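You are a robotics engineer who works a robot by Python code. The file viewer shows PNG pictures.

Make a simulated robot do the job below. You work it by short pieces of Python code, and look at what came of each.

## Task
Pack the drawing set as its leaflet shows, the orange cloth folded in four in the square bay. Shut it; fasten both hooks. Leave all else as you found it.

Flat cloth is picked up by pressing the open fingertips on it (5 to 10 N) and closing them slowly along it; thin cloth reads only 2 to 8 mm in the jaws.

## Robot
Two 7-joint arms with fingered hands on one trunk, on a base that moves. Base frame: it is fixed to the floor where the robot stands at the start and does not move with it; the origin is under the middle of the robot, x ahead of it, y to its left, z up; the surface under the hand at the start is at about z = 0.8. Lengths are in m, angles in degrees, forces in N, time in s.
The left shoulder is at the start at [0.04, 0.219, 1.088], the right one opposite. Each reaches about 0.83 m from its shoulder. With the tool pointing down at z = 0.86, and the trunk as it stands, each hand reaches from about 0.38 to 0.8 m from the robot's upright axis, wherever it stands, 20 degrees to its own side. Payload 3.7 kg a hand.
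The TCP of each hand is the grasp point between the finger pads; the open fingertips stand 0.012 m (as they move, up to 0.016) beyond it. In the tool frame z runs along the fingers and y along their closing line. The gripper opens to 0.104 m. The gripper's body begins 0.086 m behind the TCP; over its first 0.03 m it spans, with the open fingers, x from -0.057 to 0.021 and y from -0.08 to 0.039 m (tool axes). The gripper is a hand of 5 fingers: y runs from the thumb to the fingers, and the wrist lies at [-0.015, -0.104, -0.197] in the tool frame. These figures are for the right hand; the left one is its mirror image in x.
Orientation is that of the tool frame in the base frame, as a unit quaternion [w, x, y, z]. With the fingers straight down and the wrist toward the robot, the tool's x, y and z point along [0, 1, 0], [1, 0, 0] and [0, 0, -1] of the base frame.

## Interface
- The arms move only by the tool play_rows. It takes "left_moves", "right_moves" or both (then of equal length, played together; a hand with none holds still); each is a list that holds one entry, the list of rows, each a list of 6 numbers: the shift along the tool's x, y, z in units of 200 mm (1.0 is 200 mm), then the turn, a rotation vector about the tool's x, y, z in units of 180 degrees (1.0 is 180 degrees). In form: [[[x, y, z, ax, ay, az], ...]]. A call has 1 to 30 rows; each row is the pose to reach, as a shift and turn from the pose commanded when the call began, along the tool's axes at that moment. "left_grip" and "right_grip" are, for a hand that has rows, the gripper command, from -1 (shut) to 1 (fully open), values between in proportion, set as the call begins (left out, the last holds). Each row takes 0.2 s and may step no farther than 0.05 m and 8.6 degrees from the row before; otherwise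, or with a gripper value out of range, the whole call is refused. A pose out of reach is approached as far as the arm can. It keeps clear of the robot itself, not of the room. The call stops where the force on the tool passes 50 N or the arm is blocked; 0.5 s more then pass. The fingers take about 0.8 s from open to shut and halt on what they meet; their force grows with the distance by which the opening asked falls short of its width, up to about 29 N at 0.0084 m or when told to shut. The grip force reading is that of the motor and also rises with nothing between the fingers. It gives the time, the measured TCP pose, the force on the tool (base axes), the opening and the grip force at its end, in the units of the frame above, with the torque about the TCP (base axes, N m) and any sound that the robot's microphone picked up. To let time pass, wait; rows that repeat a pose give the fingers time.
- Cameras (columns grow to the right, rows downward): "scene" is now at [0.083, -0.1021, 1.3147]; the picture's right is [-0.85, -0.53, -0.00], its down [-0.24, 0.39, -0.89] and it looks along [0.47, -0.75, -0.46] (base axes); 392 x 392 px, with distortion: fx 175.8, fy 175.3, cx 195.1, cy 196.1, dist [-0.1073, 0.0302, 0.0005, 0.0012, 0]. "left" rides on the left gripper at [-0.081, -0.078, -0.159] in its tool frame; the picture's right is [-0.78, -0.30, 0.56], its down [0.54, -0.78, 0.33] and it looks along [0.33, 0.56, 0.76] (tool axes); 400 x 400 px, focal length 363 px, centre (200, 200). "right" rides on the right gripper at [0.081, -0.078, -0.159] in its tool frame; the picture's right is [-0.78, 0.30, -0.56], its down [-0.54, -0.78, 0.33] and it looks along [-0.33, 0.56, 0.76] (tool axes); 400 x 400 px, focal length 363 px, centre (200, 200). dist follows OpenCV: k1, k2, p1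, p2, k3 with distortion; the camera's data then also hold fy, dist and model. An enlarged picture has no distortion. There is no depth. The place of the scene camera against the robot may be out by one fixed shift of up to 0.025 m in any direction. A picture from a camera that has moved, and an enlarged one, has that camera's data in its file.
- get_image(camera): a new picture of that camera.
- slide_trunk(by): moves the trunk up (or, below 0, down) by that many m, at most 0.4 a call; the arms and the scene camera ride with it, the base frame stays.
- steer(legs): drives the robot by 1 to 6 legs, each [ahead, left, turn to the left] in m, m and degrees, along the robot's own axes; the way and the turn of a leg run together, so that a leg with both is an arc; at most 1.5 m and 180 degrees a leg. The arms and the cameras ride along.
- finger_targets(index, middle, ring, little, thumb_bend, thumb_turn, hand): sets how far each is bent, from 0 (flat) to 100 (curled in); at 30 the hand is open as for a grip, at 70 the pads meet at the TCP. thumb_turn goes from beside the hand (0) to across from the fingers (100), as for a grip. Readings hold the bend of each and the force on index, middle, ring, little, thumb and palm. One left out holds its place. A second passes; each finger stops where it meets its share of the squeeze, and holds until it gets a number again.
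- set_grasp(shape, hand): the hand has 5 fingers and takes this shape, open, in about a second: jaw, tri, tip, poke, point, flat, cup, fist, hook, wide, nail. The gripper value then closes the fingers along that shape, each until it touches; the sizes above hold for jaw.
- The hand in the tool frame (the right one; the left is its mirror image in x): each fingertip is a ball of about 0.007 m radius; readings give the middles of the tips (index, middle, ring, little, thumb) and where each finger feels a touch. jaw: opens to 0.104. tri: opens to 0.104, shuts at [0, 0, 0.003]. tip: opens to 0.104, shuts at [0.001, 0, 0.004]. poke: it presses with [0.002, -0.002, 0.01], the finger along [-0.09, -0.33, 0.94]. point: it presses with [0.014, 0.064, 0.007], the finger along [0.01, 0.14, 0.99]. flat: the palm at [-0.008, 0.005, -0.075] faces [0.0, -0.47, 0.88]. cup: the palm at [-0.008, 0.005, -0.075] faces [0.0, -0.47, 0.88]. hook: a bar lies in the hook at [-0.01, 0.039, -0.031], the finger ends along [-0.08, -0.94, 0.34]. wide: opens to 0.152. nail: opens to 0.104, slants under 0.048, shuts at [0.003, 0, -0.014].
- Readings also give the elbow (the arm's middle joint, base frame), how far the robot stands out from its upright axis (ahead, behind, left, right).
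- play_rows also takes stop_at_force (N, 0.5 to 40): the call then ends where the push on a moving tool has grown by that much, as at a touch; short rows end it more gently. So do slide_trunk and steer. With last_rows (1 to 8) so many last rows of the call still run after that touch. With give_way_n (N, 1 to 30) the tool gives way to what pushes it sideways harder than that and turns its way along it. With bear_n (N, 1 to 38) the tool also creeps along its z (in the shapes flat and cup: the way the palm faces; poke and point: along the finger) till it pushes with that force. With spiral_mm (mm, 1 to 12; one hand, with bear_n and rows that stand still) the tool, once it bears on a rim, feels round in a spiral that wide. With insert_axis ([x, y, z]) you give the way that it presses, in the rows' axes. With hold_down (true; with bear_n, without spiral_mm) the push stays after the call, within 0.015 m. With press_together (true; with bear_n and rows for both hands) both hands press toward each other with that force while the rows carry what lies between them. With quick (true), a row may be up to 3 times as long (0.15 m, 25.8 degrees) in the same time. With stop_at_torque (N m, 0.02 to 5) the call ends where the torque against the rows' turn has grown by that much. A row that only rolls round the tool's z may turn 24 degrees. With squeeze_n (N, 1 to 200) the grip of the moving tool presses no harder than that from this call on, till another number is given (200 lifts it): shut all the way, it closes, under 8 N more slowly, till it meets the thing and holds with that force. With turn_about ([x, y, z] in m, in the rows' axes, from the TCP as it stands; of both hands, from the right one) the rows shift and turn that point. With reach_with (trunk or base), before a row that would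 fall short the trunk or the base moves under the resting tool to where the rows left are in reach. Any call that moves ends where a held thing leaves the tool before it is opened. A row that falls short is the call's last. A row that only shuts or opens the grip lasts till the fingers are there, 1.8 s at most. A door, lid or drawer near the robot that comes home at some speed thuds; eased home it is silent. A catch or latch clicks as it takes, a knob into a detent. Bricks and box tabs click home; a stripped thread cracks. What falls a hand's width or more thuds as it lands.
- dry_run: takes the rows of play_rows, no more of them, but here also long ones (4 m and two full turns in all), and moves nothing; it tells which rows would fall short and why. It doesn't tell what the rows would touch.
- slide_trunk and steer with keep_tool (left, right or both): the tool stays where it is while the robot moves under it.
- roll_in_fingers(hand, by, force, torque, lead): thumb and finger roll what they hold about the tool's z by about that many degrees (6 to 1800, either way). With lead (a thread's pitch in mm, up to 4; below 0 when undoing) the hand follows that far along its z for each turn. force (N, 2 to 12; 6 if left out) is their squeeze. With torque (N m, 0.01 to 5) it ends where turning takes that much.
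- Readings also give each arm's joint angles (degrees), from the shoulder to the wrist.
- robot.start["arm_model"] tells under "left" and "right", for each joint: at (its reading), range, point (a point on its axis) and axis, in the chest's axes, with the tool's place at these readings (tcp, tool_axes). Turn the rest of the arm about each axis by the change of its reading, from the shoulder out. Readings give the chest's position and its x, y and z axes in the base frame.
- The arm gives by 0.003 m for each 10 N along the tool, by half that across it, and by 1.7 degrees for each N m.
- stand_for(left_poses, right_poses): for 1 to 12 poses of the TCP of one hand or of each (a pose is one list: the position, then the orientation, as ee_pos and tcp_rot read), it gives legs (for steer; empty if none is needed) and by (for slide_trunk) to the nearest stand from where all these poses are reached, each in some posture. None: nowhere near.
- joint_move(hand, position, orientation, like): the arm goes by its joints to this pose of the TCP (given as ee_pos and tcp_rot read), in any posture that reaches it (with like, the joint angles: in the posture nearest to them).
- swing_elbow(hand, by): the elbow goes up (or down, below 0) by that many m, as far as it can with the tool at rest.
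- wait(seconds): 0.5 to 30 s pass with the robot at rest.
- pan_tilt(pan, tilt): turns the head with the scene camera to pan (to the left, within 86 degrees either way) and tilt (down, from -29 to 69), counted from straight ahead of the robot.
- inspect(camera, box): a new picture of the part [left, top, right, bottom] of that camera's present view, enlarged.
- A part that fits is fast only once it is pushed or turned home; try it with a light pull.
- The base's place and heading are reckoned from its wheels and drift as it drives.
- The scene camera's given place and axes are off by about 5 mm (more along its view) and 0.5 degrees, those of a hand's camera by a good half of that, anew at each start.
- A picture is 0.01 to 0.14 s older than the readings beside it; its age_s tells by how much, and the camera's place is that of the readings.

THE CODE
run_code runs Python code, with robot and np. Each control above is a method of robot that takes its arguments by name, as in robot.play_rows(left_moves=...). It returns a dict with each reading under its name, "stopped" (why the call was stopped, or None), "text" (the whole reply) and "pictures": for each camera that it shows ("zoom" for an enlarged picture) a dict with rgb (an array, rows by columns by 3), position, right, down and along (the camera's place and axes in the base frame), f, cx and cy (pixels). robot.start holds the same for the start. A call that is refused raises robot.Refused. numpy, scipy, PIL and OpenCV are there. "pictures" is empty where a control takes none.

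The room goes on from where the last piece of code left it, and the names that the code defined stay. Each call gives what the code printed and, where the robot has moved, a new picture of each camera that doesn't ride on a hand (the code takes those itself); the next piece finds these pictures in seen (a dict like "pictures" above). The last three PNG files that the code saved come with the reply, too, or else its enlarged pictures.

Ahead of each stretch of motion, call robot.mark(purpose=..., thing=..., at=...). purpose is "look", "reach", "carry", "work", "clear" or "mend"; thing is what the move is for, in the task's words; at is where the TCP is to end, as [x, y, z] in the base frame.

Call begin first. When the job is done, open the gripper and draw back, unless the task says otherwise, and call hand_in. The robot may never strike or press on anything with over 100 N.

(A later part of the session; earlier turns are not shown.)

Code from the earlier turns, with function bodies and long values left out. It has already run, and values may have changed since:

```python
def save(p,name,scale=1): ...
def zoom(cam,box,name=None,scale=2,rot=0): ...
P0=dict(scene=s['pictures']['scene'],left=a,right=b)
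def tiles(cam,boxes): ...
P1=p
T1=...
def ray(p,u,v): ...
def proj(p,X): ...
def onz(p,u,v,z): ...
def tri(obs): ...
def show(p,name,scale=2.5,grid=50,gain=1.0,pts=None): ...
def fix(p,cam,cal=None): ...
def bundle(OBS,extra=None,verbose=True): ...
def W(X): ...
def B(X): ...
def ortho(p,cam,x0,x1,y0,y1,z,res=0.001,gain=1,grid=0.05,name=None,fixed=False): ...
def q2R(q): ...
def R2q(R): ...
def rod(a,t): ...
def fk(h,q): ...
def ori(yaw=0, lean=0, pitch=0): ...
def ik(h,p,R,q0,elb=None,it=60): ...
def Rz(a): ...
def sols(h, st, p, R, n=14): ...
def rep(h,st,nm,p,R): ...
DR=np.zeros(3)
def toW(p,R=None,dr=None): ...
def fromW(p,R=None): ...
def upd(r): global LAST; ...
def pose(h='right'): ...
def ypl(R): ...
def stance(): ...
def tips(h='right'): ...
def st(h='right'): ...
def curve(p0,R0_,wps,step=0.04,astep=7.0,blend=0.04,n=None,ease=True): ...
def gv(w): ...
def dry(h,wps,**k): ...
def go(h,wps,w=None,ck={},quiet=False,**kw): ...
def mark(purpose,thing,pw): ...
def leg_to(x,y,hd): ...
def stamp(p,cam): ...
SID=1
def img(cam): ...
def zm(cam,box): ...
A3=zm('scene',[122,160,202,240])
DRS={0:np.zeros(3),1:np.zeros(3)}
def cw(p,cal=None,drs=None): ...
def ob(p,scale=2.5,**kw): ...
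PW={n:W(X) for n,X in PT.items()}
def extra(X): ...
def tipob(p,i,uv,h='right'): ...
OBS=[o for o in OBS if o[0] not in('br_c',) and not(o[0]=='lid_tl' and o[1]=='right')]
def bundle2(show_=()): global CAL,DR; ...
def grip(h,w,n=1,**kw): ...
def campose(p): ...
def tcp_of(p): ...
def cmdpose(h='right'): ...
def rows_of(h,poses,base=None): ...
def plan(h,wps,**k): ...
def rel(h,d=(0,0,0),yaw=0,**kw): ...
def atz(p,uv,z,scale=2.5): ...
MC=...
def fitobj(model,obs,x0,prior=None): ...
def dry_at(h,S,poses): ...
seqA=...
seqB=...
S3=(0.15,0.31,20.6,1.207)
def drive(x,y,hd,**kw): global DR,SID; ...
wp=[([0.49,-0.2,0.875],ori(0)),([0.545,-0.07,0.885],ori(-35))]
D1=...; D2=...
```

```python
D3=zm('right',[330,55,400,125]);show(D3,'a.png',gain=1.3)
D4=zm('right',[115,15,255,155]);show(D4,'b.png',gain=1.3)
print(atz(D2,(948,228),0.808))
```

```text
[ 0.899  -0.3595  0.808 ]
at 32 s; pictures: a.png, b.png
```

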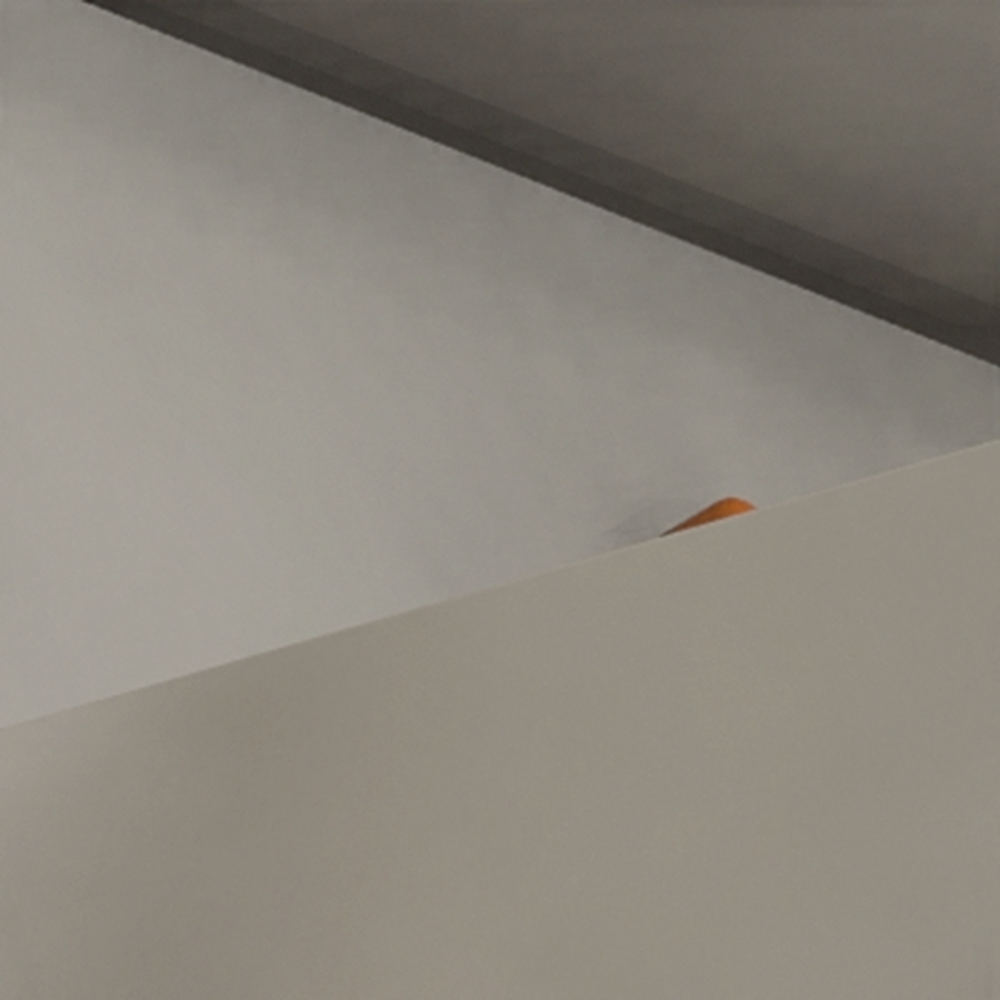

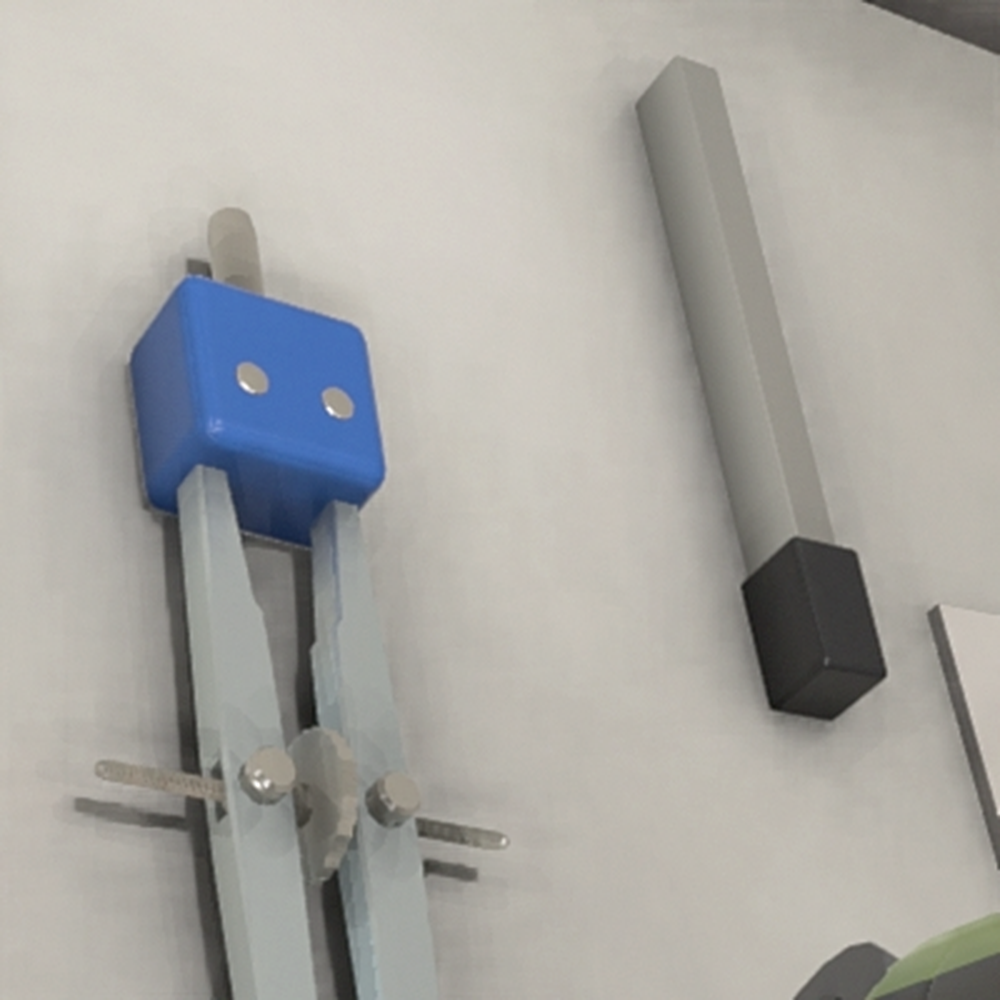

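```python
OBS=[o for o in OBS if o[0] not in('br_a','br_b','er_br')]
ob(D4,bu_r1=(252,378),bu_r2=(338,403),bu_s1=(102,768),bu_s2=(501,840),br_c=(771,712),br_d=(832,720),br_e=(886,674),br_a=(679,56),br_b=(718,69),lp_bl=(939,604))
ob(A3,br_a=(609,90),br_b=(628,88),br_c=(657,269),br_d=(685,264),lp_bl=(737,213))
ob(T1[7],br_a=(799,251),br_b=(825,251),br_c=(783,483),br_d=(826,484),lp_bl=(919,436))
ob(D2,pt_a=(76,331),pt_b=(224,353),pt_d=(68,395),pt_e=(210,413),bu_k1=(415,535),cl_br=(565,932))
for n in ('br_a','br_b','br_c'): PW.pop(n,None)
bundle2(['bu_r1','bu_r2','bu_s1','bu_s2','bu_k1','bu_k2','br_a','br_b','br_c','br_d','lp_bl'])
O=(PW['bu_s1']+PW['bu_s2'])/2;ax=(PW['bu_r1']+PW['bu_r2']-PW['bu_k1']-PW['bu_k2'])/2;ax[2]=0;ax/=np.linalg.norm(ax)
yawB=np.degrees(np.arctan2(-ax[0],ax[1]));G=O-0.0225*ax;print(O,ax,yawB,G)
wp=[([G[0],G[1],0.85],ori(yawB))]
if dry('right',wp):
    r=go('right',wp)
    E1=img('right');show(E1,'a.png',pts=None)
```

```text
rms 0.40 worst [(1.7, 'pt_b', 'scene', 0), (1.6, 'bay_br', 'scene', 1), (1.5, 'lid_tl', 'scene', 0), (1.2, 'sd_bl', 'scene', 0), (1.2, 's1_fr', 'scene', 1)]
scene [-0.0016  0.0016  0.0007] [-0.3154 -0.5427 -0.1481] [0.0019 0.0095 0.0127]
left [ 0.0004 -0.0022  0.0073] [0.1469 0.0011 0.0552] []
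right [ 0.0004  0.0029 -0.0011] [-0.2156 -0.0835  0.0741] []
DR [-0.0006  0.0003 -0.0743]
bu_r1 [0.8242 0.0957 0.8175]
bu_r2 [0.8234 0.0837 0.8175]
bu_s1 [0.7722 0.1201 0.8084]
bu_s2 [0.7695 0.0652 0.808 ]
bu_k1 [0.6911 0.1058 0.8147]
bu_k2 [0.6901 0.0887 0.8148]
br_a [0.9115 0.0009 0.8103]
br_b [ 0.9123 -0.0074  0.8098]
br_c [0.8021 0.0045 0.7994]
br_d [ 0.8029 -0.0079  0.799 ]
lp_bl [ 0.8266 -0.0359  0.8006]
[0.7708 0.0926 0.8082] [ 0.9984 -0.0564  0.    ] -93.23595100440129 [0.7484 0.0939 0.8082]
10 rows: every row is in reach
t 34.5 stop None | right p [0.7484 0.0929 0.8489] ypl [-93.3   0.4  -0. ] F [-0.1 -0.3 -0.5] w 0.0454 gf 0.2 ff [0.1, 0.0, 0.0, 0.0, 0.0, 0.0]
   q [66.7, 46.7, -80.9, 77.0, 54.8, -109.0, 143.0] elbow [ 0.541 -0.015  1.113] stance [ 0.148  0.305 20.776  1.201]
   extra {"right joints allow a turn about the tool's z of": [50.0, -120.0]}
at 35 s; pictures: scene, a.png
```

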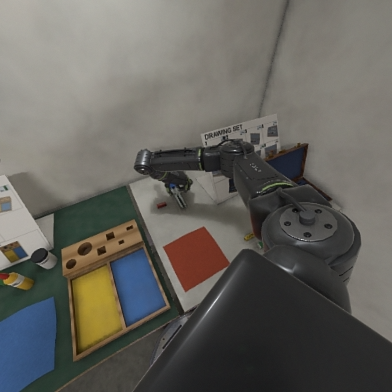

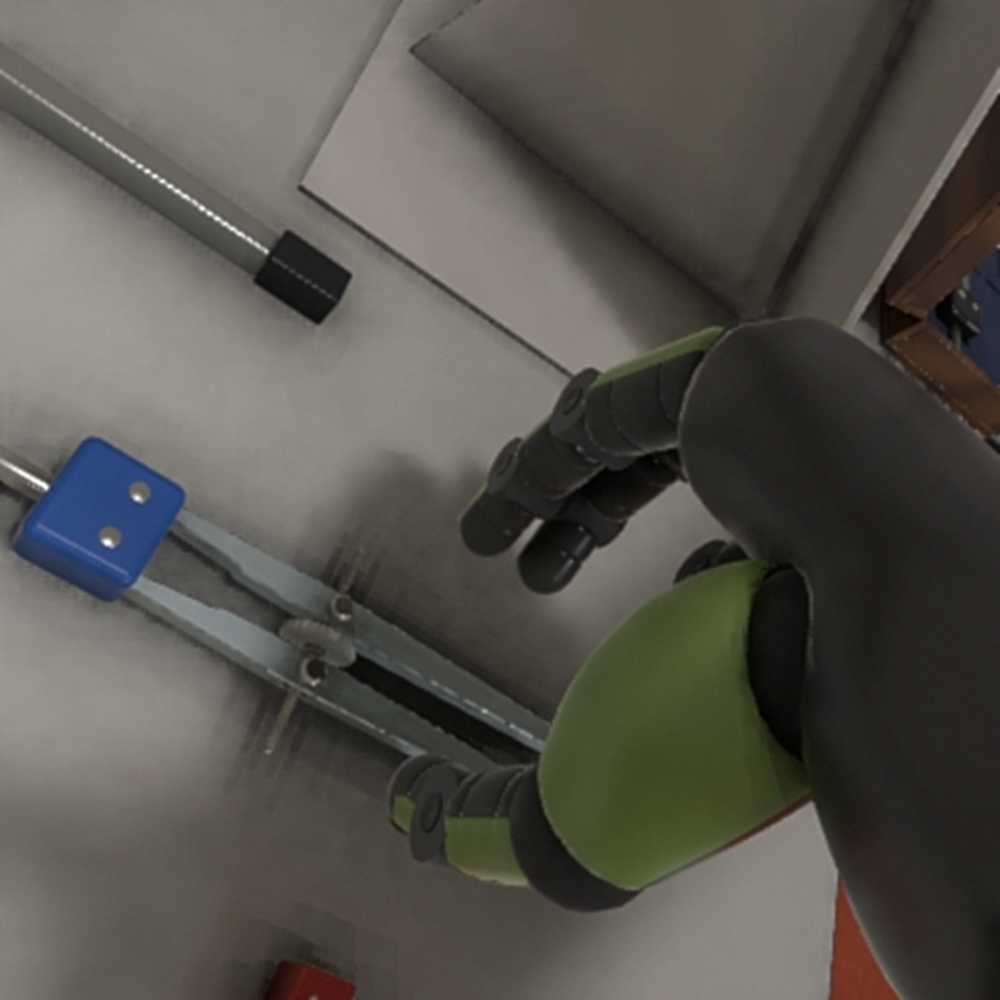

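```python
for n,uv in dict(bu_r1=(110,537),bu_r2=(139,492),bu_s1=(269,750)).items(): print(n,atz(E1,uv,PW[n][2]),PW[n])
ob(E1,bu_r1=(110,537),bu_r2=(139,492),bu_s1=(269,750),lp_bl=(302,185),br_c=(320,324))
r=go('right',[([G[0],G[1],0.8145],ori(yawB))],ck=dict(step=0.018))
r=grip('right',None,squeeze_n=13)
E2=zm('right',[0,140,210,350]);show(E2,'a.png',gain=1.2)
```

```text
bu_r1 [0.823  0.0959 0.8175] [0.8242 0.0957 0.8175]
bu_r2 [0.8224 0.0839 0.8175] [0.8234 0.0837 0.8175]
bu_s1 [0.7711 0.1202 0.8084] [0.7722 0.1201 0.8084]
t 35.7 stop None | right p [0.7469 0.0935 0.8139] ypl [-93.2   0.3   0.1] F [ 0.4 -0.4 -0.2] w 0.0454 gf 0.2 ff [0.0, 0.1, 0.1, 0.0, 0.0, 0.0]
   q [63.3, 44.6, -81.4, 73.0, 52.8, -104.7, 143.1] elbow [ 0.539 -0.004  1.1  ] stance [ 0.148  0.305 20.776  1.201]
   extra {"right joints allow a turn about the tool's z of": [60.0, -120.0]}
t 37.6 stop None | right p [0.7469 0.0935 0.8139] ypl [-93.2   0.3   0.1] F [-0.4 -0.   0.4] w 0.0197 gf 12.9 ff [6.5, 5.4, 0.0, 0.0, 11.7, 0.0]
   q [63.3, 44.6, -81.4, 73.0, 52.8, -104.7, 143.2] elbow [ 0.539 -0.004  1.1  ] stance [ 0.148  0.305 20.776  1.201]
   extra {'left_mean force': [0.06, -0.03, 0.0], 'right_mean force': [-0.09, -0.15, 0.22], 'right_touch': [[0.0087, 0.0106, 0.0039], [-0.0095, 0.0103, 0.0037], None, None, [-0.0007, -0.0128, 0.0034]], "right joints allow a turn about the tool's z of": [60.0, -120.0]}
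   tips [[0.0096, 0.0157, 0.0039], [-0.0092, 0.0159, 0.004], [-0.0246, -0.0078, -0.06], [-0.0364, -0.0086, -0.0658], [-0.0003, -0.0187, 0.0038]]
at 38 s; pictures: scene, a.png
```

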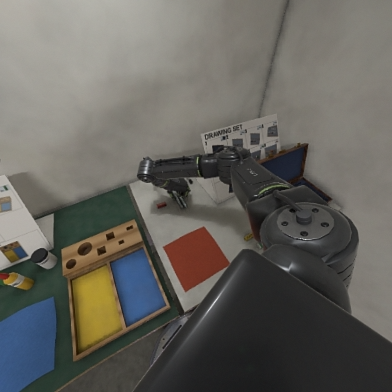

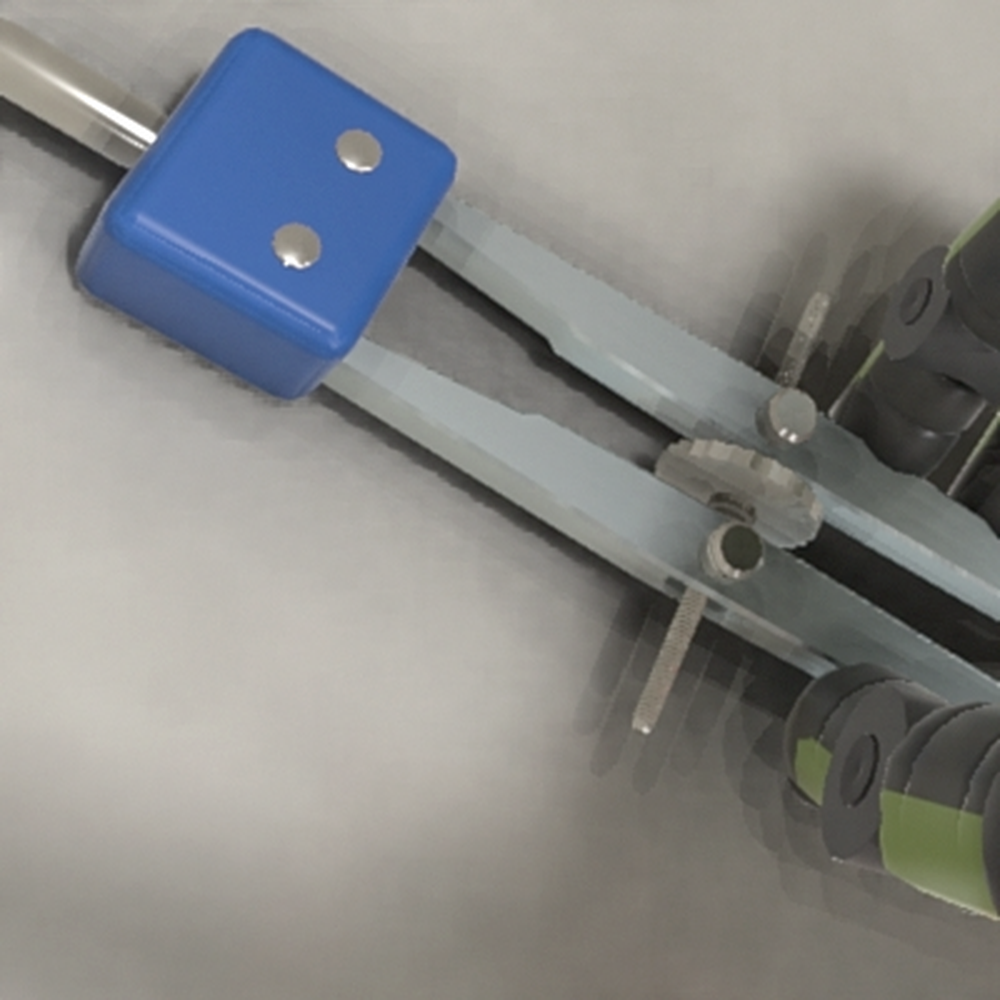

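```python
print([PW[n].round(4) for n in ('s2_bl','s2_br','s2_fl','s2_fr','x2_a','x2_b')])
xs=np.mean([PW[n][0] for n in ('s2_bl','s2_br','s2_fl','s2_fr')])
wp=[([0.742,0.094,0.865],None),([0.58,0.04,0.87],ori(-32)),([0.475,-0.14,0.865],ori(0)),([xs+0.0015,-0.3005,0.846],ori(0))]
if dry('right',wp):
    mark('carry','blue compass',[xs+0.0015,-0.3005,0.826])
    r=go('right',wp)
    F1=zm('right',[0,140,210,350]);show(F1,'a.png',gain=1.4)
    F2=img('right');show(F2,'b.png',gain=1.4)
```

```text
[array([ 0.4688, -0.2075,  0.8128]), array([ 0.4686, -0.374 ,  0.8128]), array([ 0.44  , -0.2073,  0.8128]), array([ 0.4399, -0.3741,  0.8128]), array([ 0.4835, -0.2746,  0.8128]), array([ 0.4835, -0.2792,  0.8128])]
21 rows: every row is in reach
t 43.0 stop None | right p [ 0.4555 -0.3036  0.8488] ypl [-0.3  0.3 -0. ] F [ 0.1 -0.4 -0.1] w 0.0197 gf 13.1 ff [6.1, 6.2, 0.0, 0.0, 12.3, 0.0]
   q [71.5, 129.9, -123.5, 88.8, -11.9, 21.0, 95.6] elbow [ 0.183 -0.188  1.254] stance [ 0.148  0.305 20.776  1.204]
   extra {'right_touch': [[0.0091, 0.012, 0.0037], [-0.0091, 0.0116, 0.0029], None, None, [0.0003, -0.0129, 0.0035]], "right joints allow a turn about the tool's z of": [200.0, -360.0]}
at 43 s; pictures: scene, a.png, b.png
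```

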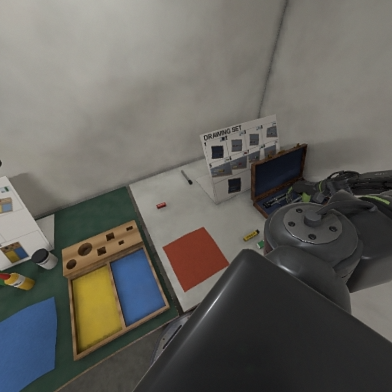

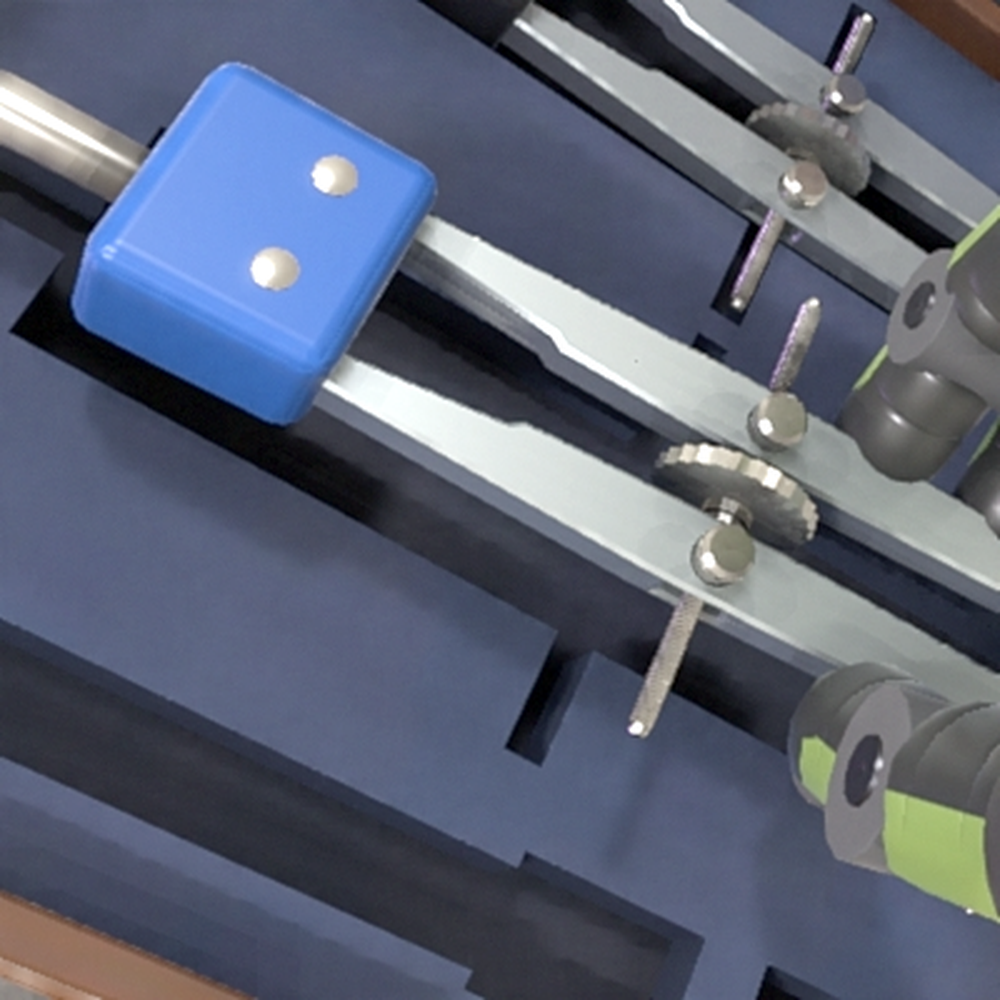

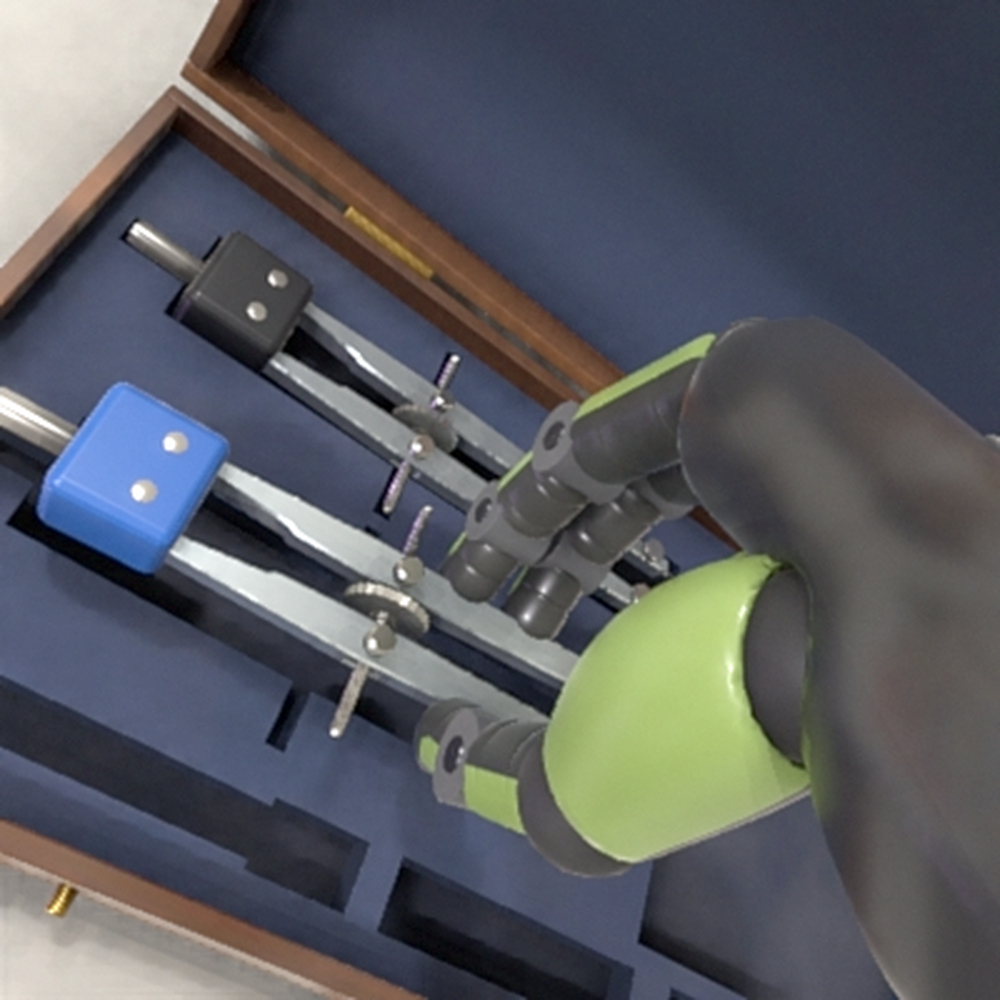

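```python
sl=dict(s2_fl=(10,330),s2_bl=(160,126),x2_a=(700,334),x1_c=(711,307),x1_d=(739,324),x3_a=(558,632),x3_b=(591,650),x3_c=(505,746),x3_d=(542,767),bar_m=(526,851),bar_br=(705,939),ld_bl=(769,965))
for n,uv in sl.items(): print(n,atz(F1,uv,0.8128),PW.get(n))
X=fitobj(MC,[(F1,dict(r1=(335,175),r2=(275,269),s1=(812,304),s2=(637,729),p1=(780,417),p2=(727,550)))],np.array([.454,-.278,.842,0,0,0]))
print(pose()[0],cmdpose()[0],tcp_of(F1)[0])
```

```text
s2_fl [ 0.4416 -0.2099  0.8128] [ 0.44   -0.2073  0.8128]
s2_bl [ 0.4707 -0.2097  0.8128] [ 0.4688 -0.2075  0.8128]
x2_a [ 0.4856 -0.2776  0.8128] [ 0.4835 -0.2746  0.8128]
x1_c [ 0.4899 -0.2774  0.8128] [ 0.4877 -0.2749  0.8128]
x1_d [ 0.4901 -0.2819  0.8128] [ 0.4877 -0.2794  0.8128]
x3_a [ 0.4413 -0.2774  0.8128] None
x3_b [ 0.4413 -0.282   0.8128] None
x3_c [ 0.4268 -0.2775  0.8128] None
x3_d [ 0.4266 -0.2825  0.8128] None
bar_m [ 0.4176 -0.2849  0.8128] None
bar_br [ 0.4176 -0.3092  0.8128] [ 0.4155 -0.3059  0.8129]
ld_bl [ 0.4181 -0.3182  0.8128] [ 0.416  -0.315   0.8128]
fit [ 0.4544 -0.2811  0.8406] [-4.98  1.3   0.54] rms 0.60
[ 0.4555 -0.3036  0.8488] [ 0.4565 -0.3008  0.8472] [ 0.4551 -0.3042  0.8472]
at 43 s; pictures: scene
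```

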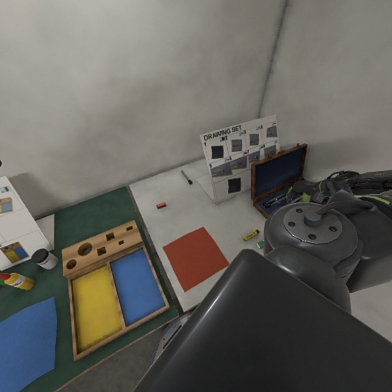

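```python
p,R=cmdpose();R=Rz(-0.2)@R
goal=np.array([0.4571,-0.3026])
r=go('right',[([0.4577,-0.3012,0.838],R)],ck=dict(n=3))
e=goal-pose()[0][:2];print(e)
p,R=cmdpose()
r=go('right',[(np.r_[p[:2]+e*0.8,0.834],R),(np.r_[p[:2]+e*0.8,0.8245],R)],ck=dict(step=0.005,blend=0.002),stop_at_force=4)
F3=zm('right',[0,140,210,350]);show(F3,'a.png',gain=1.4)
```

```text
t 43.8 stop None | right p [ 0.4568 -0.2998  0.8373] ypl [-0.   0.3 -0.1] F [ 0.1 -0.3 -0.4] w 0.0197 gf 13.0 ff [6.1, 6.2, 0.1, 0.0, 12.2, 0.0]
   q [73.3, 129.1, -125.3, 88.3, -11.7, 20.3, 94.8] elbow [ 0.187 -0.19   1.246] stance [ 0.148  0.305 20.776  1.204]
   extra {'right_touch': [[0.0096, 0.0115, 0.0039], [-0.0095, 0.0104, 0.003], None, None, [-0.0006, -0.0132, 0.0025]], "right joints allow a turn about the tool's z of": [200.0, -360.0]}
[ 0.0003 -0.0028]
t 45.4 stop stopped in row 5 (right hand): the force on the tool changed by as much as was asked; the commanded pose now lies on the row's line, as far along as the tool got | right p [ 0.4574 -0.3026  0.8267] ypl [-0.3  0.3  0.1] F [-0.3 -0.9  1.2] w 0.0198 gf 12.4 ff [7.8, 5.9, 0.0, 0.1, 12.7, 0.0]
   q [76.9, 128.5, -127.7, 86.4, -13.8, 20.4, 95.5] elbow [ 0.184 -0.195  1.237] stance [ 0.148  0.305 20.776  1.204]
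   extra {'right_touch': [[0.0093, 0.0118, 0.0051], [-0.0089, 0.0112, 0.0033], None, None, [-0.0003, -0.0137, 0.0031]], "right joints allow a turn about the tool's z of": [200.0, -360.0], 'stopped in row 5 (right hand)': "the force on the tool changed by as much as was asked; the commanded pose now lies on the row's line, as far along as the tool got"}
at 45 s; pictures: scene, a.png
```

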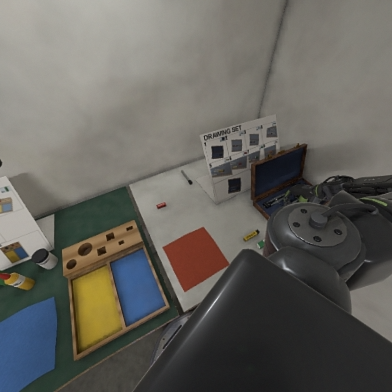

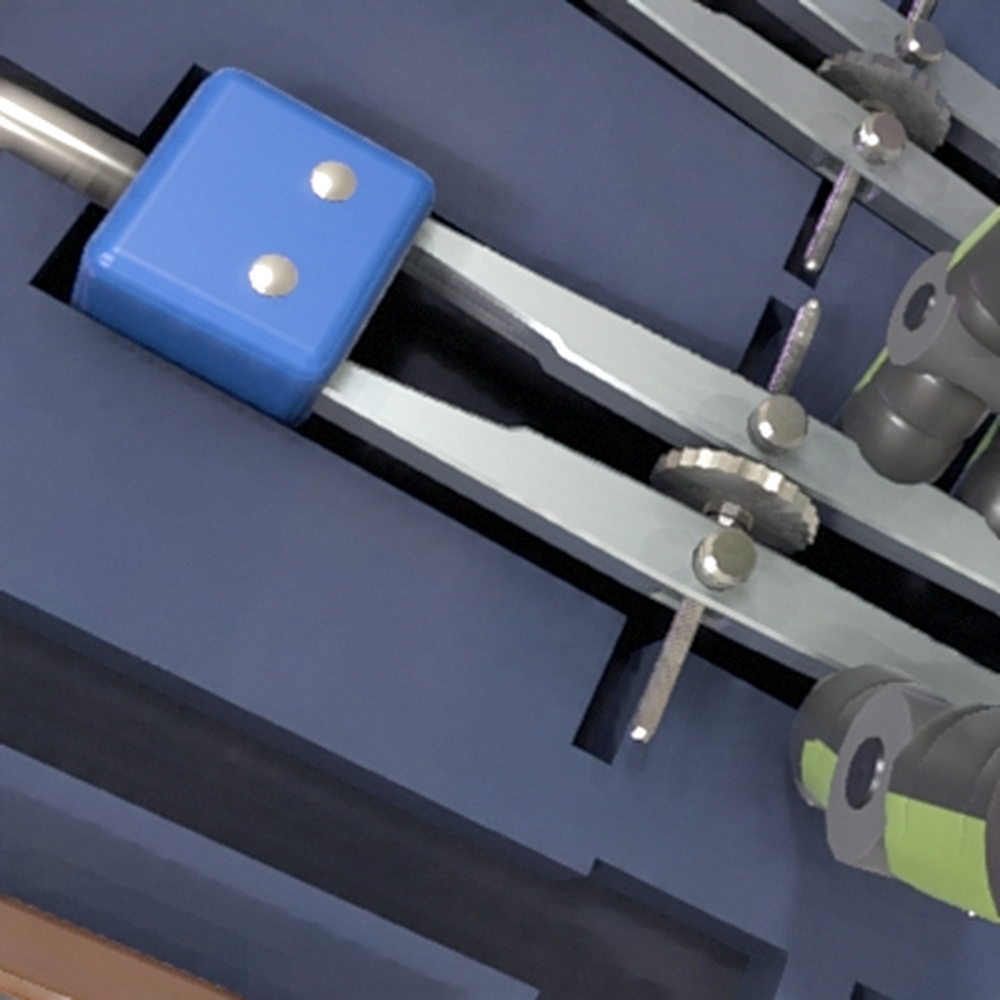

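```python
sl=dict(s2_fl=(29,283),s2_bl=(196,63),x2_a=(773,295),x3_a=(629,614),x3_c=(572,744),x3_d=(612,767))
S_={n:atz(F3,uv,0.8128) for n,uv in sl.items()};print(S_)
X=fitobj(MC,[(F3,dict(r1=(333,181),r2=(273,275),s1=(812,305),s2=(640,735),p1=(780,420),p2=(727,554)))],np.array([.456,-.28,.82,0,0,0]))
c=np.array([(S_['s2_fl'][0]+S_['s2_bl'][0])/2,(S_['x3_c'][1]+S_['x3_d'][1])/2]);print(c-X[:2])
if np.abs(c-X[:2]).max()<0.0013:
    mark('clear','blue compass',[0.457,-0.30,0.87])
    r=grip('right',0.031)
    r=rel('right',[0.0,0.004,0.042],ck=dict(step=0.025))
    F4=img('right');show(F4,'a.png',gain=1.4)
```

```text
{'s2_fl': array([ 0.4417, -0.2091,  0.8128]), 's2_bl': array([ 0.4713, -0.2092,  0.8128]), 'x2_a': array([ 0.4863, -0.2772,  0.8128]), 'x3_a': array([ 0.442 , -0.2771,  0.8128]), 'x3_c': array([ 0.4268, -0.2772,  0.8128]), 'x3_d': array([ 0.4266, -0.2822,  0.8128])}
fit [ 0.4562 -0.2803  0.8204] [-4.78  1.08  0.99] rms 0.51
[0.0003 0.0006]
t 46.5 stop None | right p [ 0.4573 -0.3022  0.8266] ypl [-0.1  0.3 -0. ] F [-0.   1.5  1.5] w 0.0313 gf 0.1 ff [0.8, 0.1, 0.0, 0.0, 0.4, 0.1]
   q [76.9, 128.5, -127.7, 86.4, -13.8, 20.5, 95.6] elbow [ 0.184 -0.195  1.237] stance [ 0.148  0.305 20.776  1.204]
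   extra {'left_mean force': [0.13, 0.24, 0.11], 'right_mean force': [0.0, -0.41, 1.54], 'right_touch': [[0.0132, 0.0218, 0.0115], None, None, None, [0.0035, -0.0273, 0.0121]], "right joints allow a turn about the tool's z of": [200.0, -360.0]}
   tips [[0.0083, 0.0207, 0.0038], [-0.0091, 0.0206, 0.0043], [-0.025, -0.0033, -0.0663], [-0.0371, -0.0046, -0.0697], [-0.0005, -0.0237, 0.003]]
t 47.8 stop None | right p [ 0.4598 -0.299   0.8704] ypl [-0.1  0.3  0.1] F [-0.5 -0.3 -0.1] w 0.0325 gf 0.2 ff [0.1, 0.0, 0.0, 0.0, 0.1, 0.0]
   q [67.1, 131.4, -119.1, 91.6, -12.9, 21.2, 98.4] elbow [ 0.184 -0.183  1.273] stance [ 0.148  0.305 20.776  1.204]
   extra {"right joints allow a turn about the tool's z of": [200.0, -360.0]}
at 48 s; pictures: scene, a.png
```

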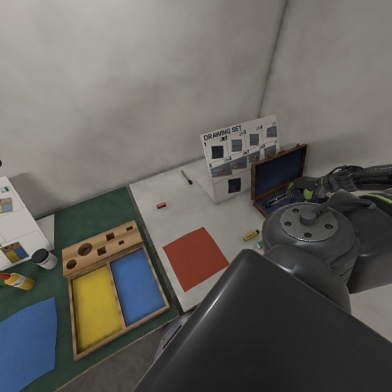

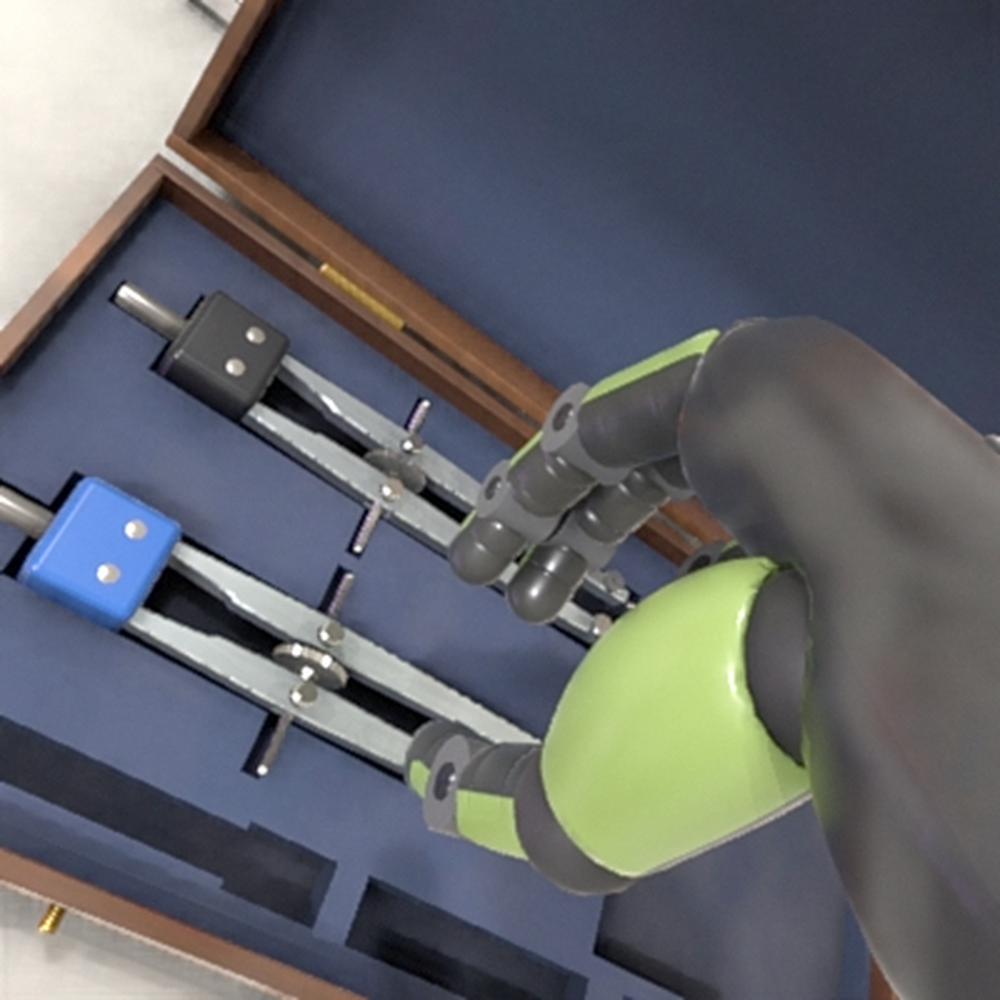

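```python
X=fitobj(MC,[(F4,dict(r1=(135,528),r2=(108,573),s1=(349,574),s2=(262,771),p1=(331,631),p2=(302,693)))],np.array([.456,-.28,.82,0,0,0]))
X=fitobj(MC,[(F4,dict(r1=(254,335),r2=(235,367),s1=(425,403),s2=(359,550),p1=(410,442),p2=(390,487)))],np.array([.52,-.28,.82,0,0,0]))
print('back edge',atz(D3,(500,168),0.799),atz(D3,(500,138),0.799),atz(D3,(500,85),0.799),atz(D2,(500,2),0.799))
print('back edge b',atz(T1[7],(400,198),0.799),atz(T1[7],(400,175),0.799),atz(T1[7],(400,155),0.799))
print('strut',atz(E1,(412,48),0.802),atz(D2,(746,312),0.802),atz(E1,(740,315),0.802))
print('front wall',atz(F1,(0,893),0.8216),atz(F1,(250,998),0.8216),atz(F1,(0,962),0.8216))
for n,uv in dict(a=(0,620),b=(521,866),c=(526,851),d=(705,939),e=(0,752),f=(473,972)).items(): print(n,atz(F1,uv,0.8128))
print(PW['bar_bl'],PW['bar_fl'],PW['bar_br'],PW['bar_fr'])
print('bar',atz(D4,(798,537),0.8115),atz(D4,(856,551),0.8115),atz(D4,(886,674),0.8115),atz(D4,(827,662),0.8115),atz(D4,(741,590),0.799),atz(D4,(636,106),0.799))
for (pp,uv) in [(P1,(880,130)),(D1,(690,130)),(P0['scene'],(425,250))]:
    pp.setdefault('cam','scene');pp.setdefault('sid',0)
    o,d=ray(cw(pp),uv[0]/2.5,uv[1]/2.5);print([(o+d*(x-o[0])/d[0]).round(3) for x in (0.96,0.98,1.0)])
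```

```text
fit [ 0.4559 -0.2797  0.815 ] [ 0.47 -0.59  1.22] rms 0.37
fit [ 0.5199 -0.2787  0.8132] [0.26 0.16 0.75] rms 0.55
back edge [ 0.9528 -0.3638  0.799 ] [ 0.9579 -0.3669  0.799 ] [ 0.9671 -0.3724  0.799 ] [ 0.9544 -0.0039  0.799 ]
back edge b [0.9562 0.1326 0.799 ] [0.9708 0.1342 0.799 ] [0.9839 0.1355 0.799 ]
strut [ 0.8164 -0.1189  0.802 ] [ 0.8042 -0.1157  0.802 ] [ 0.6504 -0.1197  0.802 ]
front wall [ 0.3925 -0.2381  0.8216] [ 0.3926 -0.2628  0.8216] [ 0.3874 -0.2412  0.8216]
a [ 0.4154 -0.2251  0.8128]
b [ 0.416  -0.2851  0.8128]
c [ 0.4176 -0.2849  0.8128]
d [ 0.4176 -0.3092  0.8128]
e [ 0.4045 -0.2319  0.8128]
f [ 0.4041 -0.285   0.8128]
[ 0.414  -0.1938  0.8128] [ 0.4029 -0.1939  0.8128] [ 0.4155 -0.3059  0.8129] [ 0.4007 -0.306   0.8128]
bar [0.8241 0.0029 0.8115] [ 0.8239 -0.0084  0.8115] [ 0.8031 -0.0079  0.8115] [0.8033 0.0034 0.8115] [0.8228 0.0043 0.799 ] [0.9114 0.0012 0.799 ]
[array([ 0.96 , -0.517,  1.244]), array([ 0.98 , -0.529,  1.243]), array([ 1.   , -0.542,  1.241])]
[array([ 0.96 , -0.541,  1.282]), array([ 0.98 , -0.565,  1.278]), array([ 1.   , -0.588,  1.275])]
[array([ 0.96 , -0.534,  1.357]), array([ 0.98 , -0.545,  1.358]), array([ 1.   , -0.557,  1.359])]
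at 48 s; pictures: none, as the robot has not moved
```

```python
wp=[([0.475,-0.14,0.875],ori(0)),([0.59,0.03,0.875],ori(-32)),([0.78,0.07,0.875],ori(-88)),([0.835,0.04,0.865],ori(-90.8)),([0.842,-0.0022,0.845],ori(-90.8))]
if dry('right',wp):
    mark('reach','extension bar',[0.842,-0.0022,0.812])
    r=go('right',wp,w=0.028)
    G1=img('right');show(G1,'a.png',gain=1.3)
```

```text
22 rows: every row is in reach
t 53.3 stop None | right p [ 0.8424 -0.002   0.8448] ypl [-90.7   0.1   0. ] F [ 0.1 -0.4 -0.2] w 0.029 gf 0.0 ff [0.0, 0.0, 0.0, 0.0, 0.0, 0.0]
   q [66.1, 40.8, -71.8, 42.7, 42.2, -93.4, 114.5] elbow [0.552 0.019 1.11 ] stance [ 0.148  0.305 20.776  1.205]
   extra {"right joints allow a turn about the tool's z of": [10.0, -100.0]}
at 53 s; pictures: scene, a.png
```

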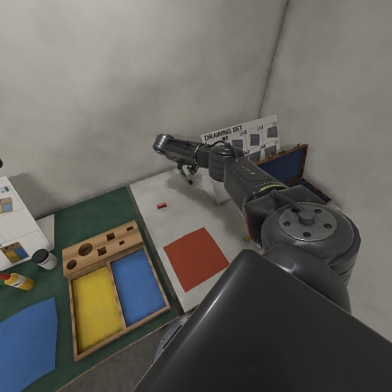

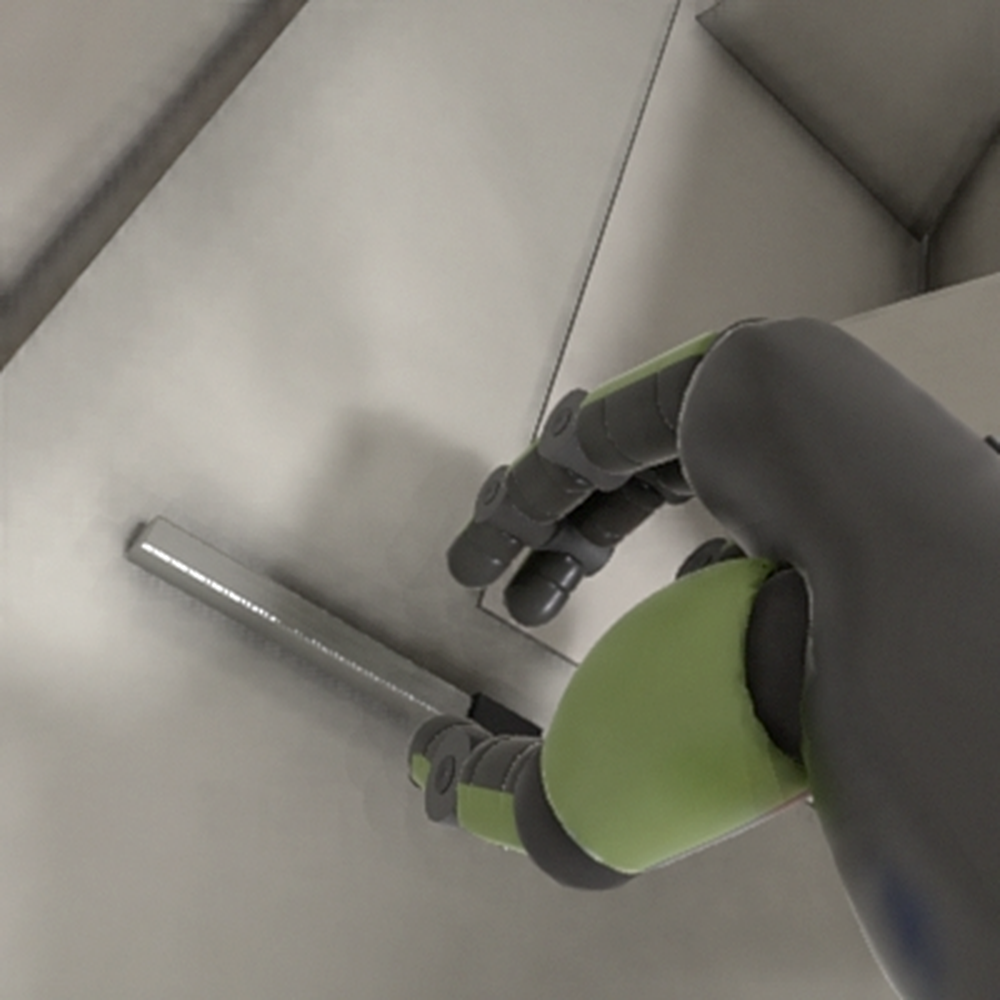

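```python
a=atz(G1,(159,516),0.810);b=atz(G1,(141,544),0.810);c=atz(G1,(477,692),0.8115);print(a,b,c,atz(G1,(125,553),0.799),atz(G1,(479,606),0.802))
print(atz(G1,(696,17),0.802),atz(G1,(921,238),0.802))
yb=(a[1]+b[1])/2*0.25+(c[1]+0.0057)*0.75;print(yb)
r=go('right',[([0.843,yb,0.8132],ori(-90.8))],ck=dict(step=0.016))
```

```text
[ 0.9115 -0.0073  0.81  ] [0.9116 0.0003 0.81  ] [ 0.8243 -0.008   0.8115] [ 0.9128 -0.0004  0.799 ] [ 0.8272 -0.0344  0.802 ]
[ 0.8224 -0.3684  0.802 ] [ 0.6488 -0.3729  0.802 ]
-0.002574016454902962
t 54.4 stop None | right p [ 0.8409 -0.0024  0.8127] ypl [-90.8   0.1   0. ] F [-0.1  0.9  0.5] w 0.029 gf 0.1 ff [0.2, 0.1, 0.1, 0.1, 0.0, 0.0]
   q [63.9, 37.2, -71.5, 35.7, 41.3, -88.4, 113.8] elbow [0.552 0.033 1.094] stance [ 0.148  0.305 20.776  1.205]
   extra {"right joints allow a turn about the tool's z of": [0.0, -100.0]}
at 54 s; pictures: scene
```

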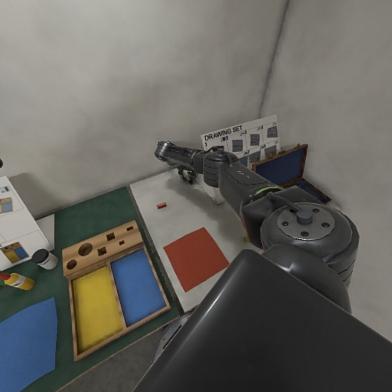

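```python
r=grip('right',None,squeeze_n=6)
G2=zm('right',[20,160,240,380]);show(G2,'a.png',gain=1.2)
if r['right_grip_width']>0.002 and min(r['right_finger forces'][0]+r['right_finger forces'][1],r['right_finger forces'][4])>3:
    wp=[([0.841,0.0,0.85],None),([0.83,0.05,0.872],ori(-85)),([0.79,0.085,0.875],ori(-58))]
    if dry('right',wp):
        mark('carry','extension bar',[0.409,-0.267,0.833])
        r=go('right',wp,ck=dict(step=0.03,blend=0.02))
        G3=img('right');show(G3,'b.png',gain=1.2)
```

```text
t 55.3 stop None | right p [ 0.8426 -0.0035  0.8138] ypl [-90.8   0.1   0. ] F [0.6 0.9 1.6] w 0.0038 gf 0.0 ff [0.4, 0.5, 0.1, 0.1, 2.5, 0.0]
   q [63.9, 37.3, -71.5, 35.7, 41.3, -88.4, 113.8] elbow [0.552 0.033 1.094] stance [ 0.148  0.305 20.776  1.205]
   extra {'left_mean force': [-0.09, -0.13, -0.09], 'right_mean force': [0.01, 0.4, 0.37], 'right_touch': [[0.0088, 0.0027, 0.0043], [-0.0087, 0.003, 0.0051], None, None, [0.0029, -0.0144, 0.0098]], "right joints allow a turn about the tool's z of": [0.0, -100.0]}
   tips [[0.0092, 0.0097, 0.005], [-0.009, 0.0084, 0.0048], [-0.0249, -0.0071, -0.0549], [-0.0355, -0.008, -0.0623], [0.0002, -0.0132, 0.0038]]
at 55 s; pictures: scene, a.png
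```

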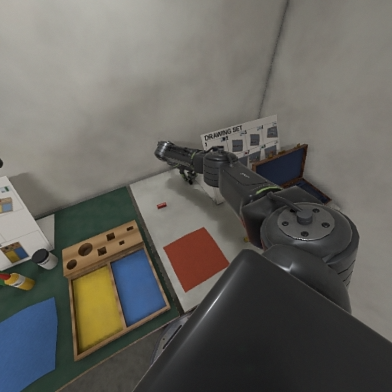

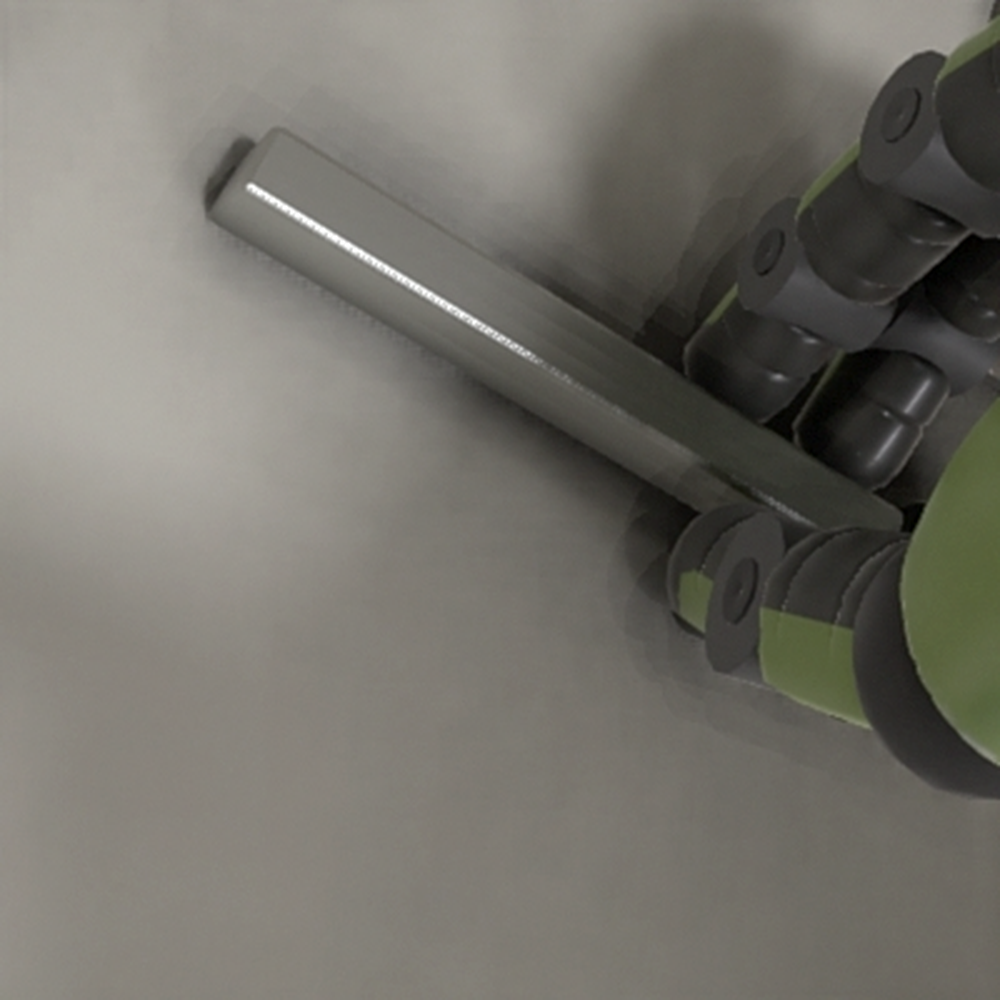

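```python
r=upd(robot.wait(seconds=0.5));st();print(r['right_fingertips'])
```

```text
t 55.8 stop None | right p [ 0.8426 -0.0034  0.8134] ypl [-90.8   0.1   0. ] F [-0.2 -0.6  0.5] w 0.0029 gf 6.4 ff [3.5, 3.3, 0.0, 0.1, 6.2, 0.0]
   q [63.9, 37.2, -71.5, 35.7, 41.4, -88.4, 113.8] elbow [0.552 0.033 1.094] stance [ 0.148  0.305 20.776  1.205]
   extra {'left_mean force': [-0.23, 0.05, 0.06], 'right_mean force': [-0.16, 0.11, 1.07], 'right_touch': [[0.0077, 0.0035, 0.0059], [-0.0082, 0.0038, 0.0038], None, None, [0.0005, -0.0068, 0.0045]]}
[[0.0095, 0.0082, 0.0042], [-0.0079, 0.0085, 0.004], [-0.0254, -0.0068, -0.0572], [-0.0359, -0.0071, -0.0643], [-0.0001, -0.0116, 0.003]]
at 56 s; pictures: scene
```

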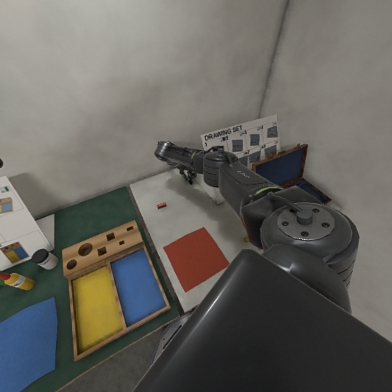

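```python
G2b=zm('right',[20,160,240,380]);Pgrip=pose()
wp=[([0.842,-0.001,0.85],None),([0.83,0.05,0.872],ori(-85)),([0.79,0.085,0.875],ori(-58))]
if dry('right',wp):
    mark('carry','extension bar',[0.409,-0.267,0.833])
    r=go('right',wp,ck=dict(step=0.03,blend=0.02))
    G3=img('right');show(G3,'b.png',gain=1.2)
```

```text
8 rows: every row is in reach
t 58.0 stop None | right p [0.79   0.0851 0.8753] ypl [-58.1  -0.2  -0.1] F [ 0.4 -0.2 -0.4] w 0.0031 gf 5.8 ff [3.6, 3.0, 0.0, 0.0, 6.7, 0.0]
   q [65.2, 54.5, -77.2, 86.3, 41.5, -94.7, 111.5] elbow [ 0.525 -0.052  1.124] stance [ 0.148  0.305 20.776  1.202]
   extra {'right_touch': [[0.009, 0.003, 0.0048], [-0.0092, 0.0029, 0.0041], None, None, [-0.0001, -0.007, 0.0031]], "right joints allow a turn about the tool's z of": [80.0, -170.0]}
at 58 s; pictures: scene, b.png
```

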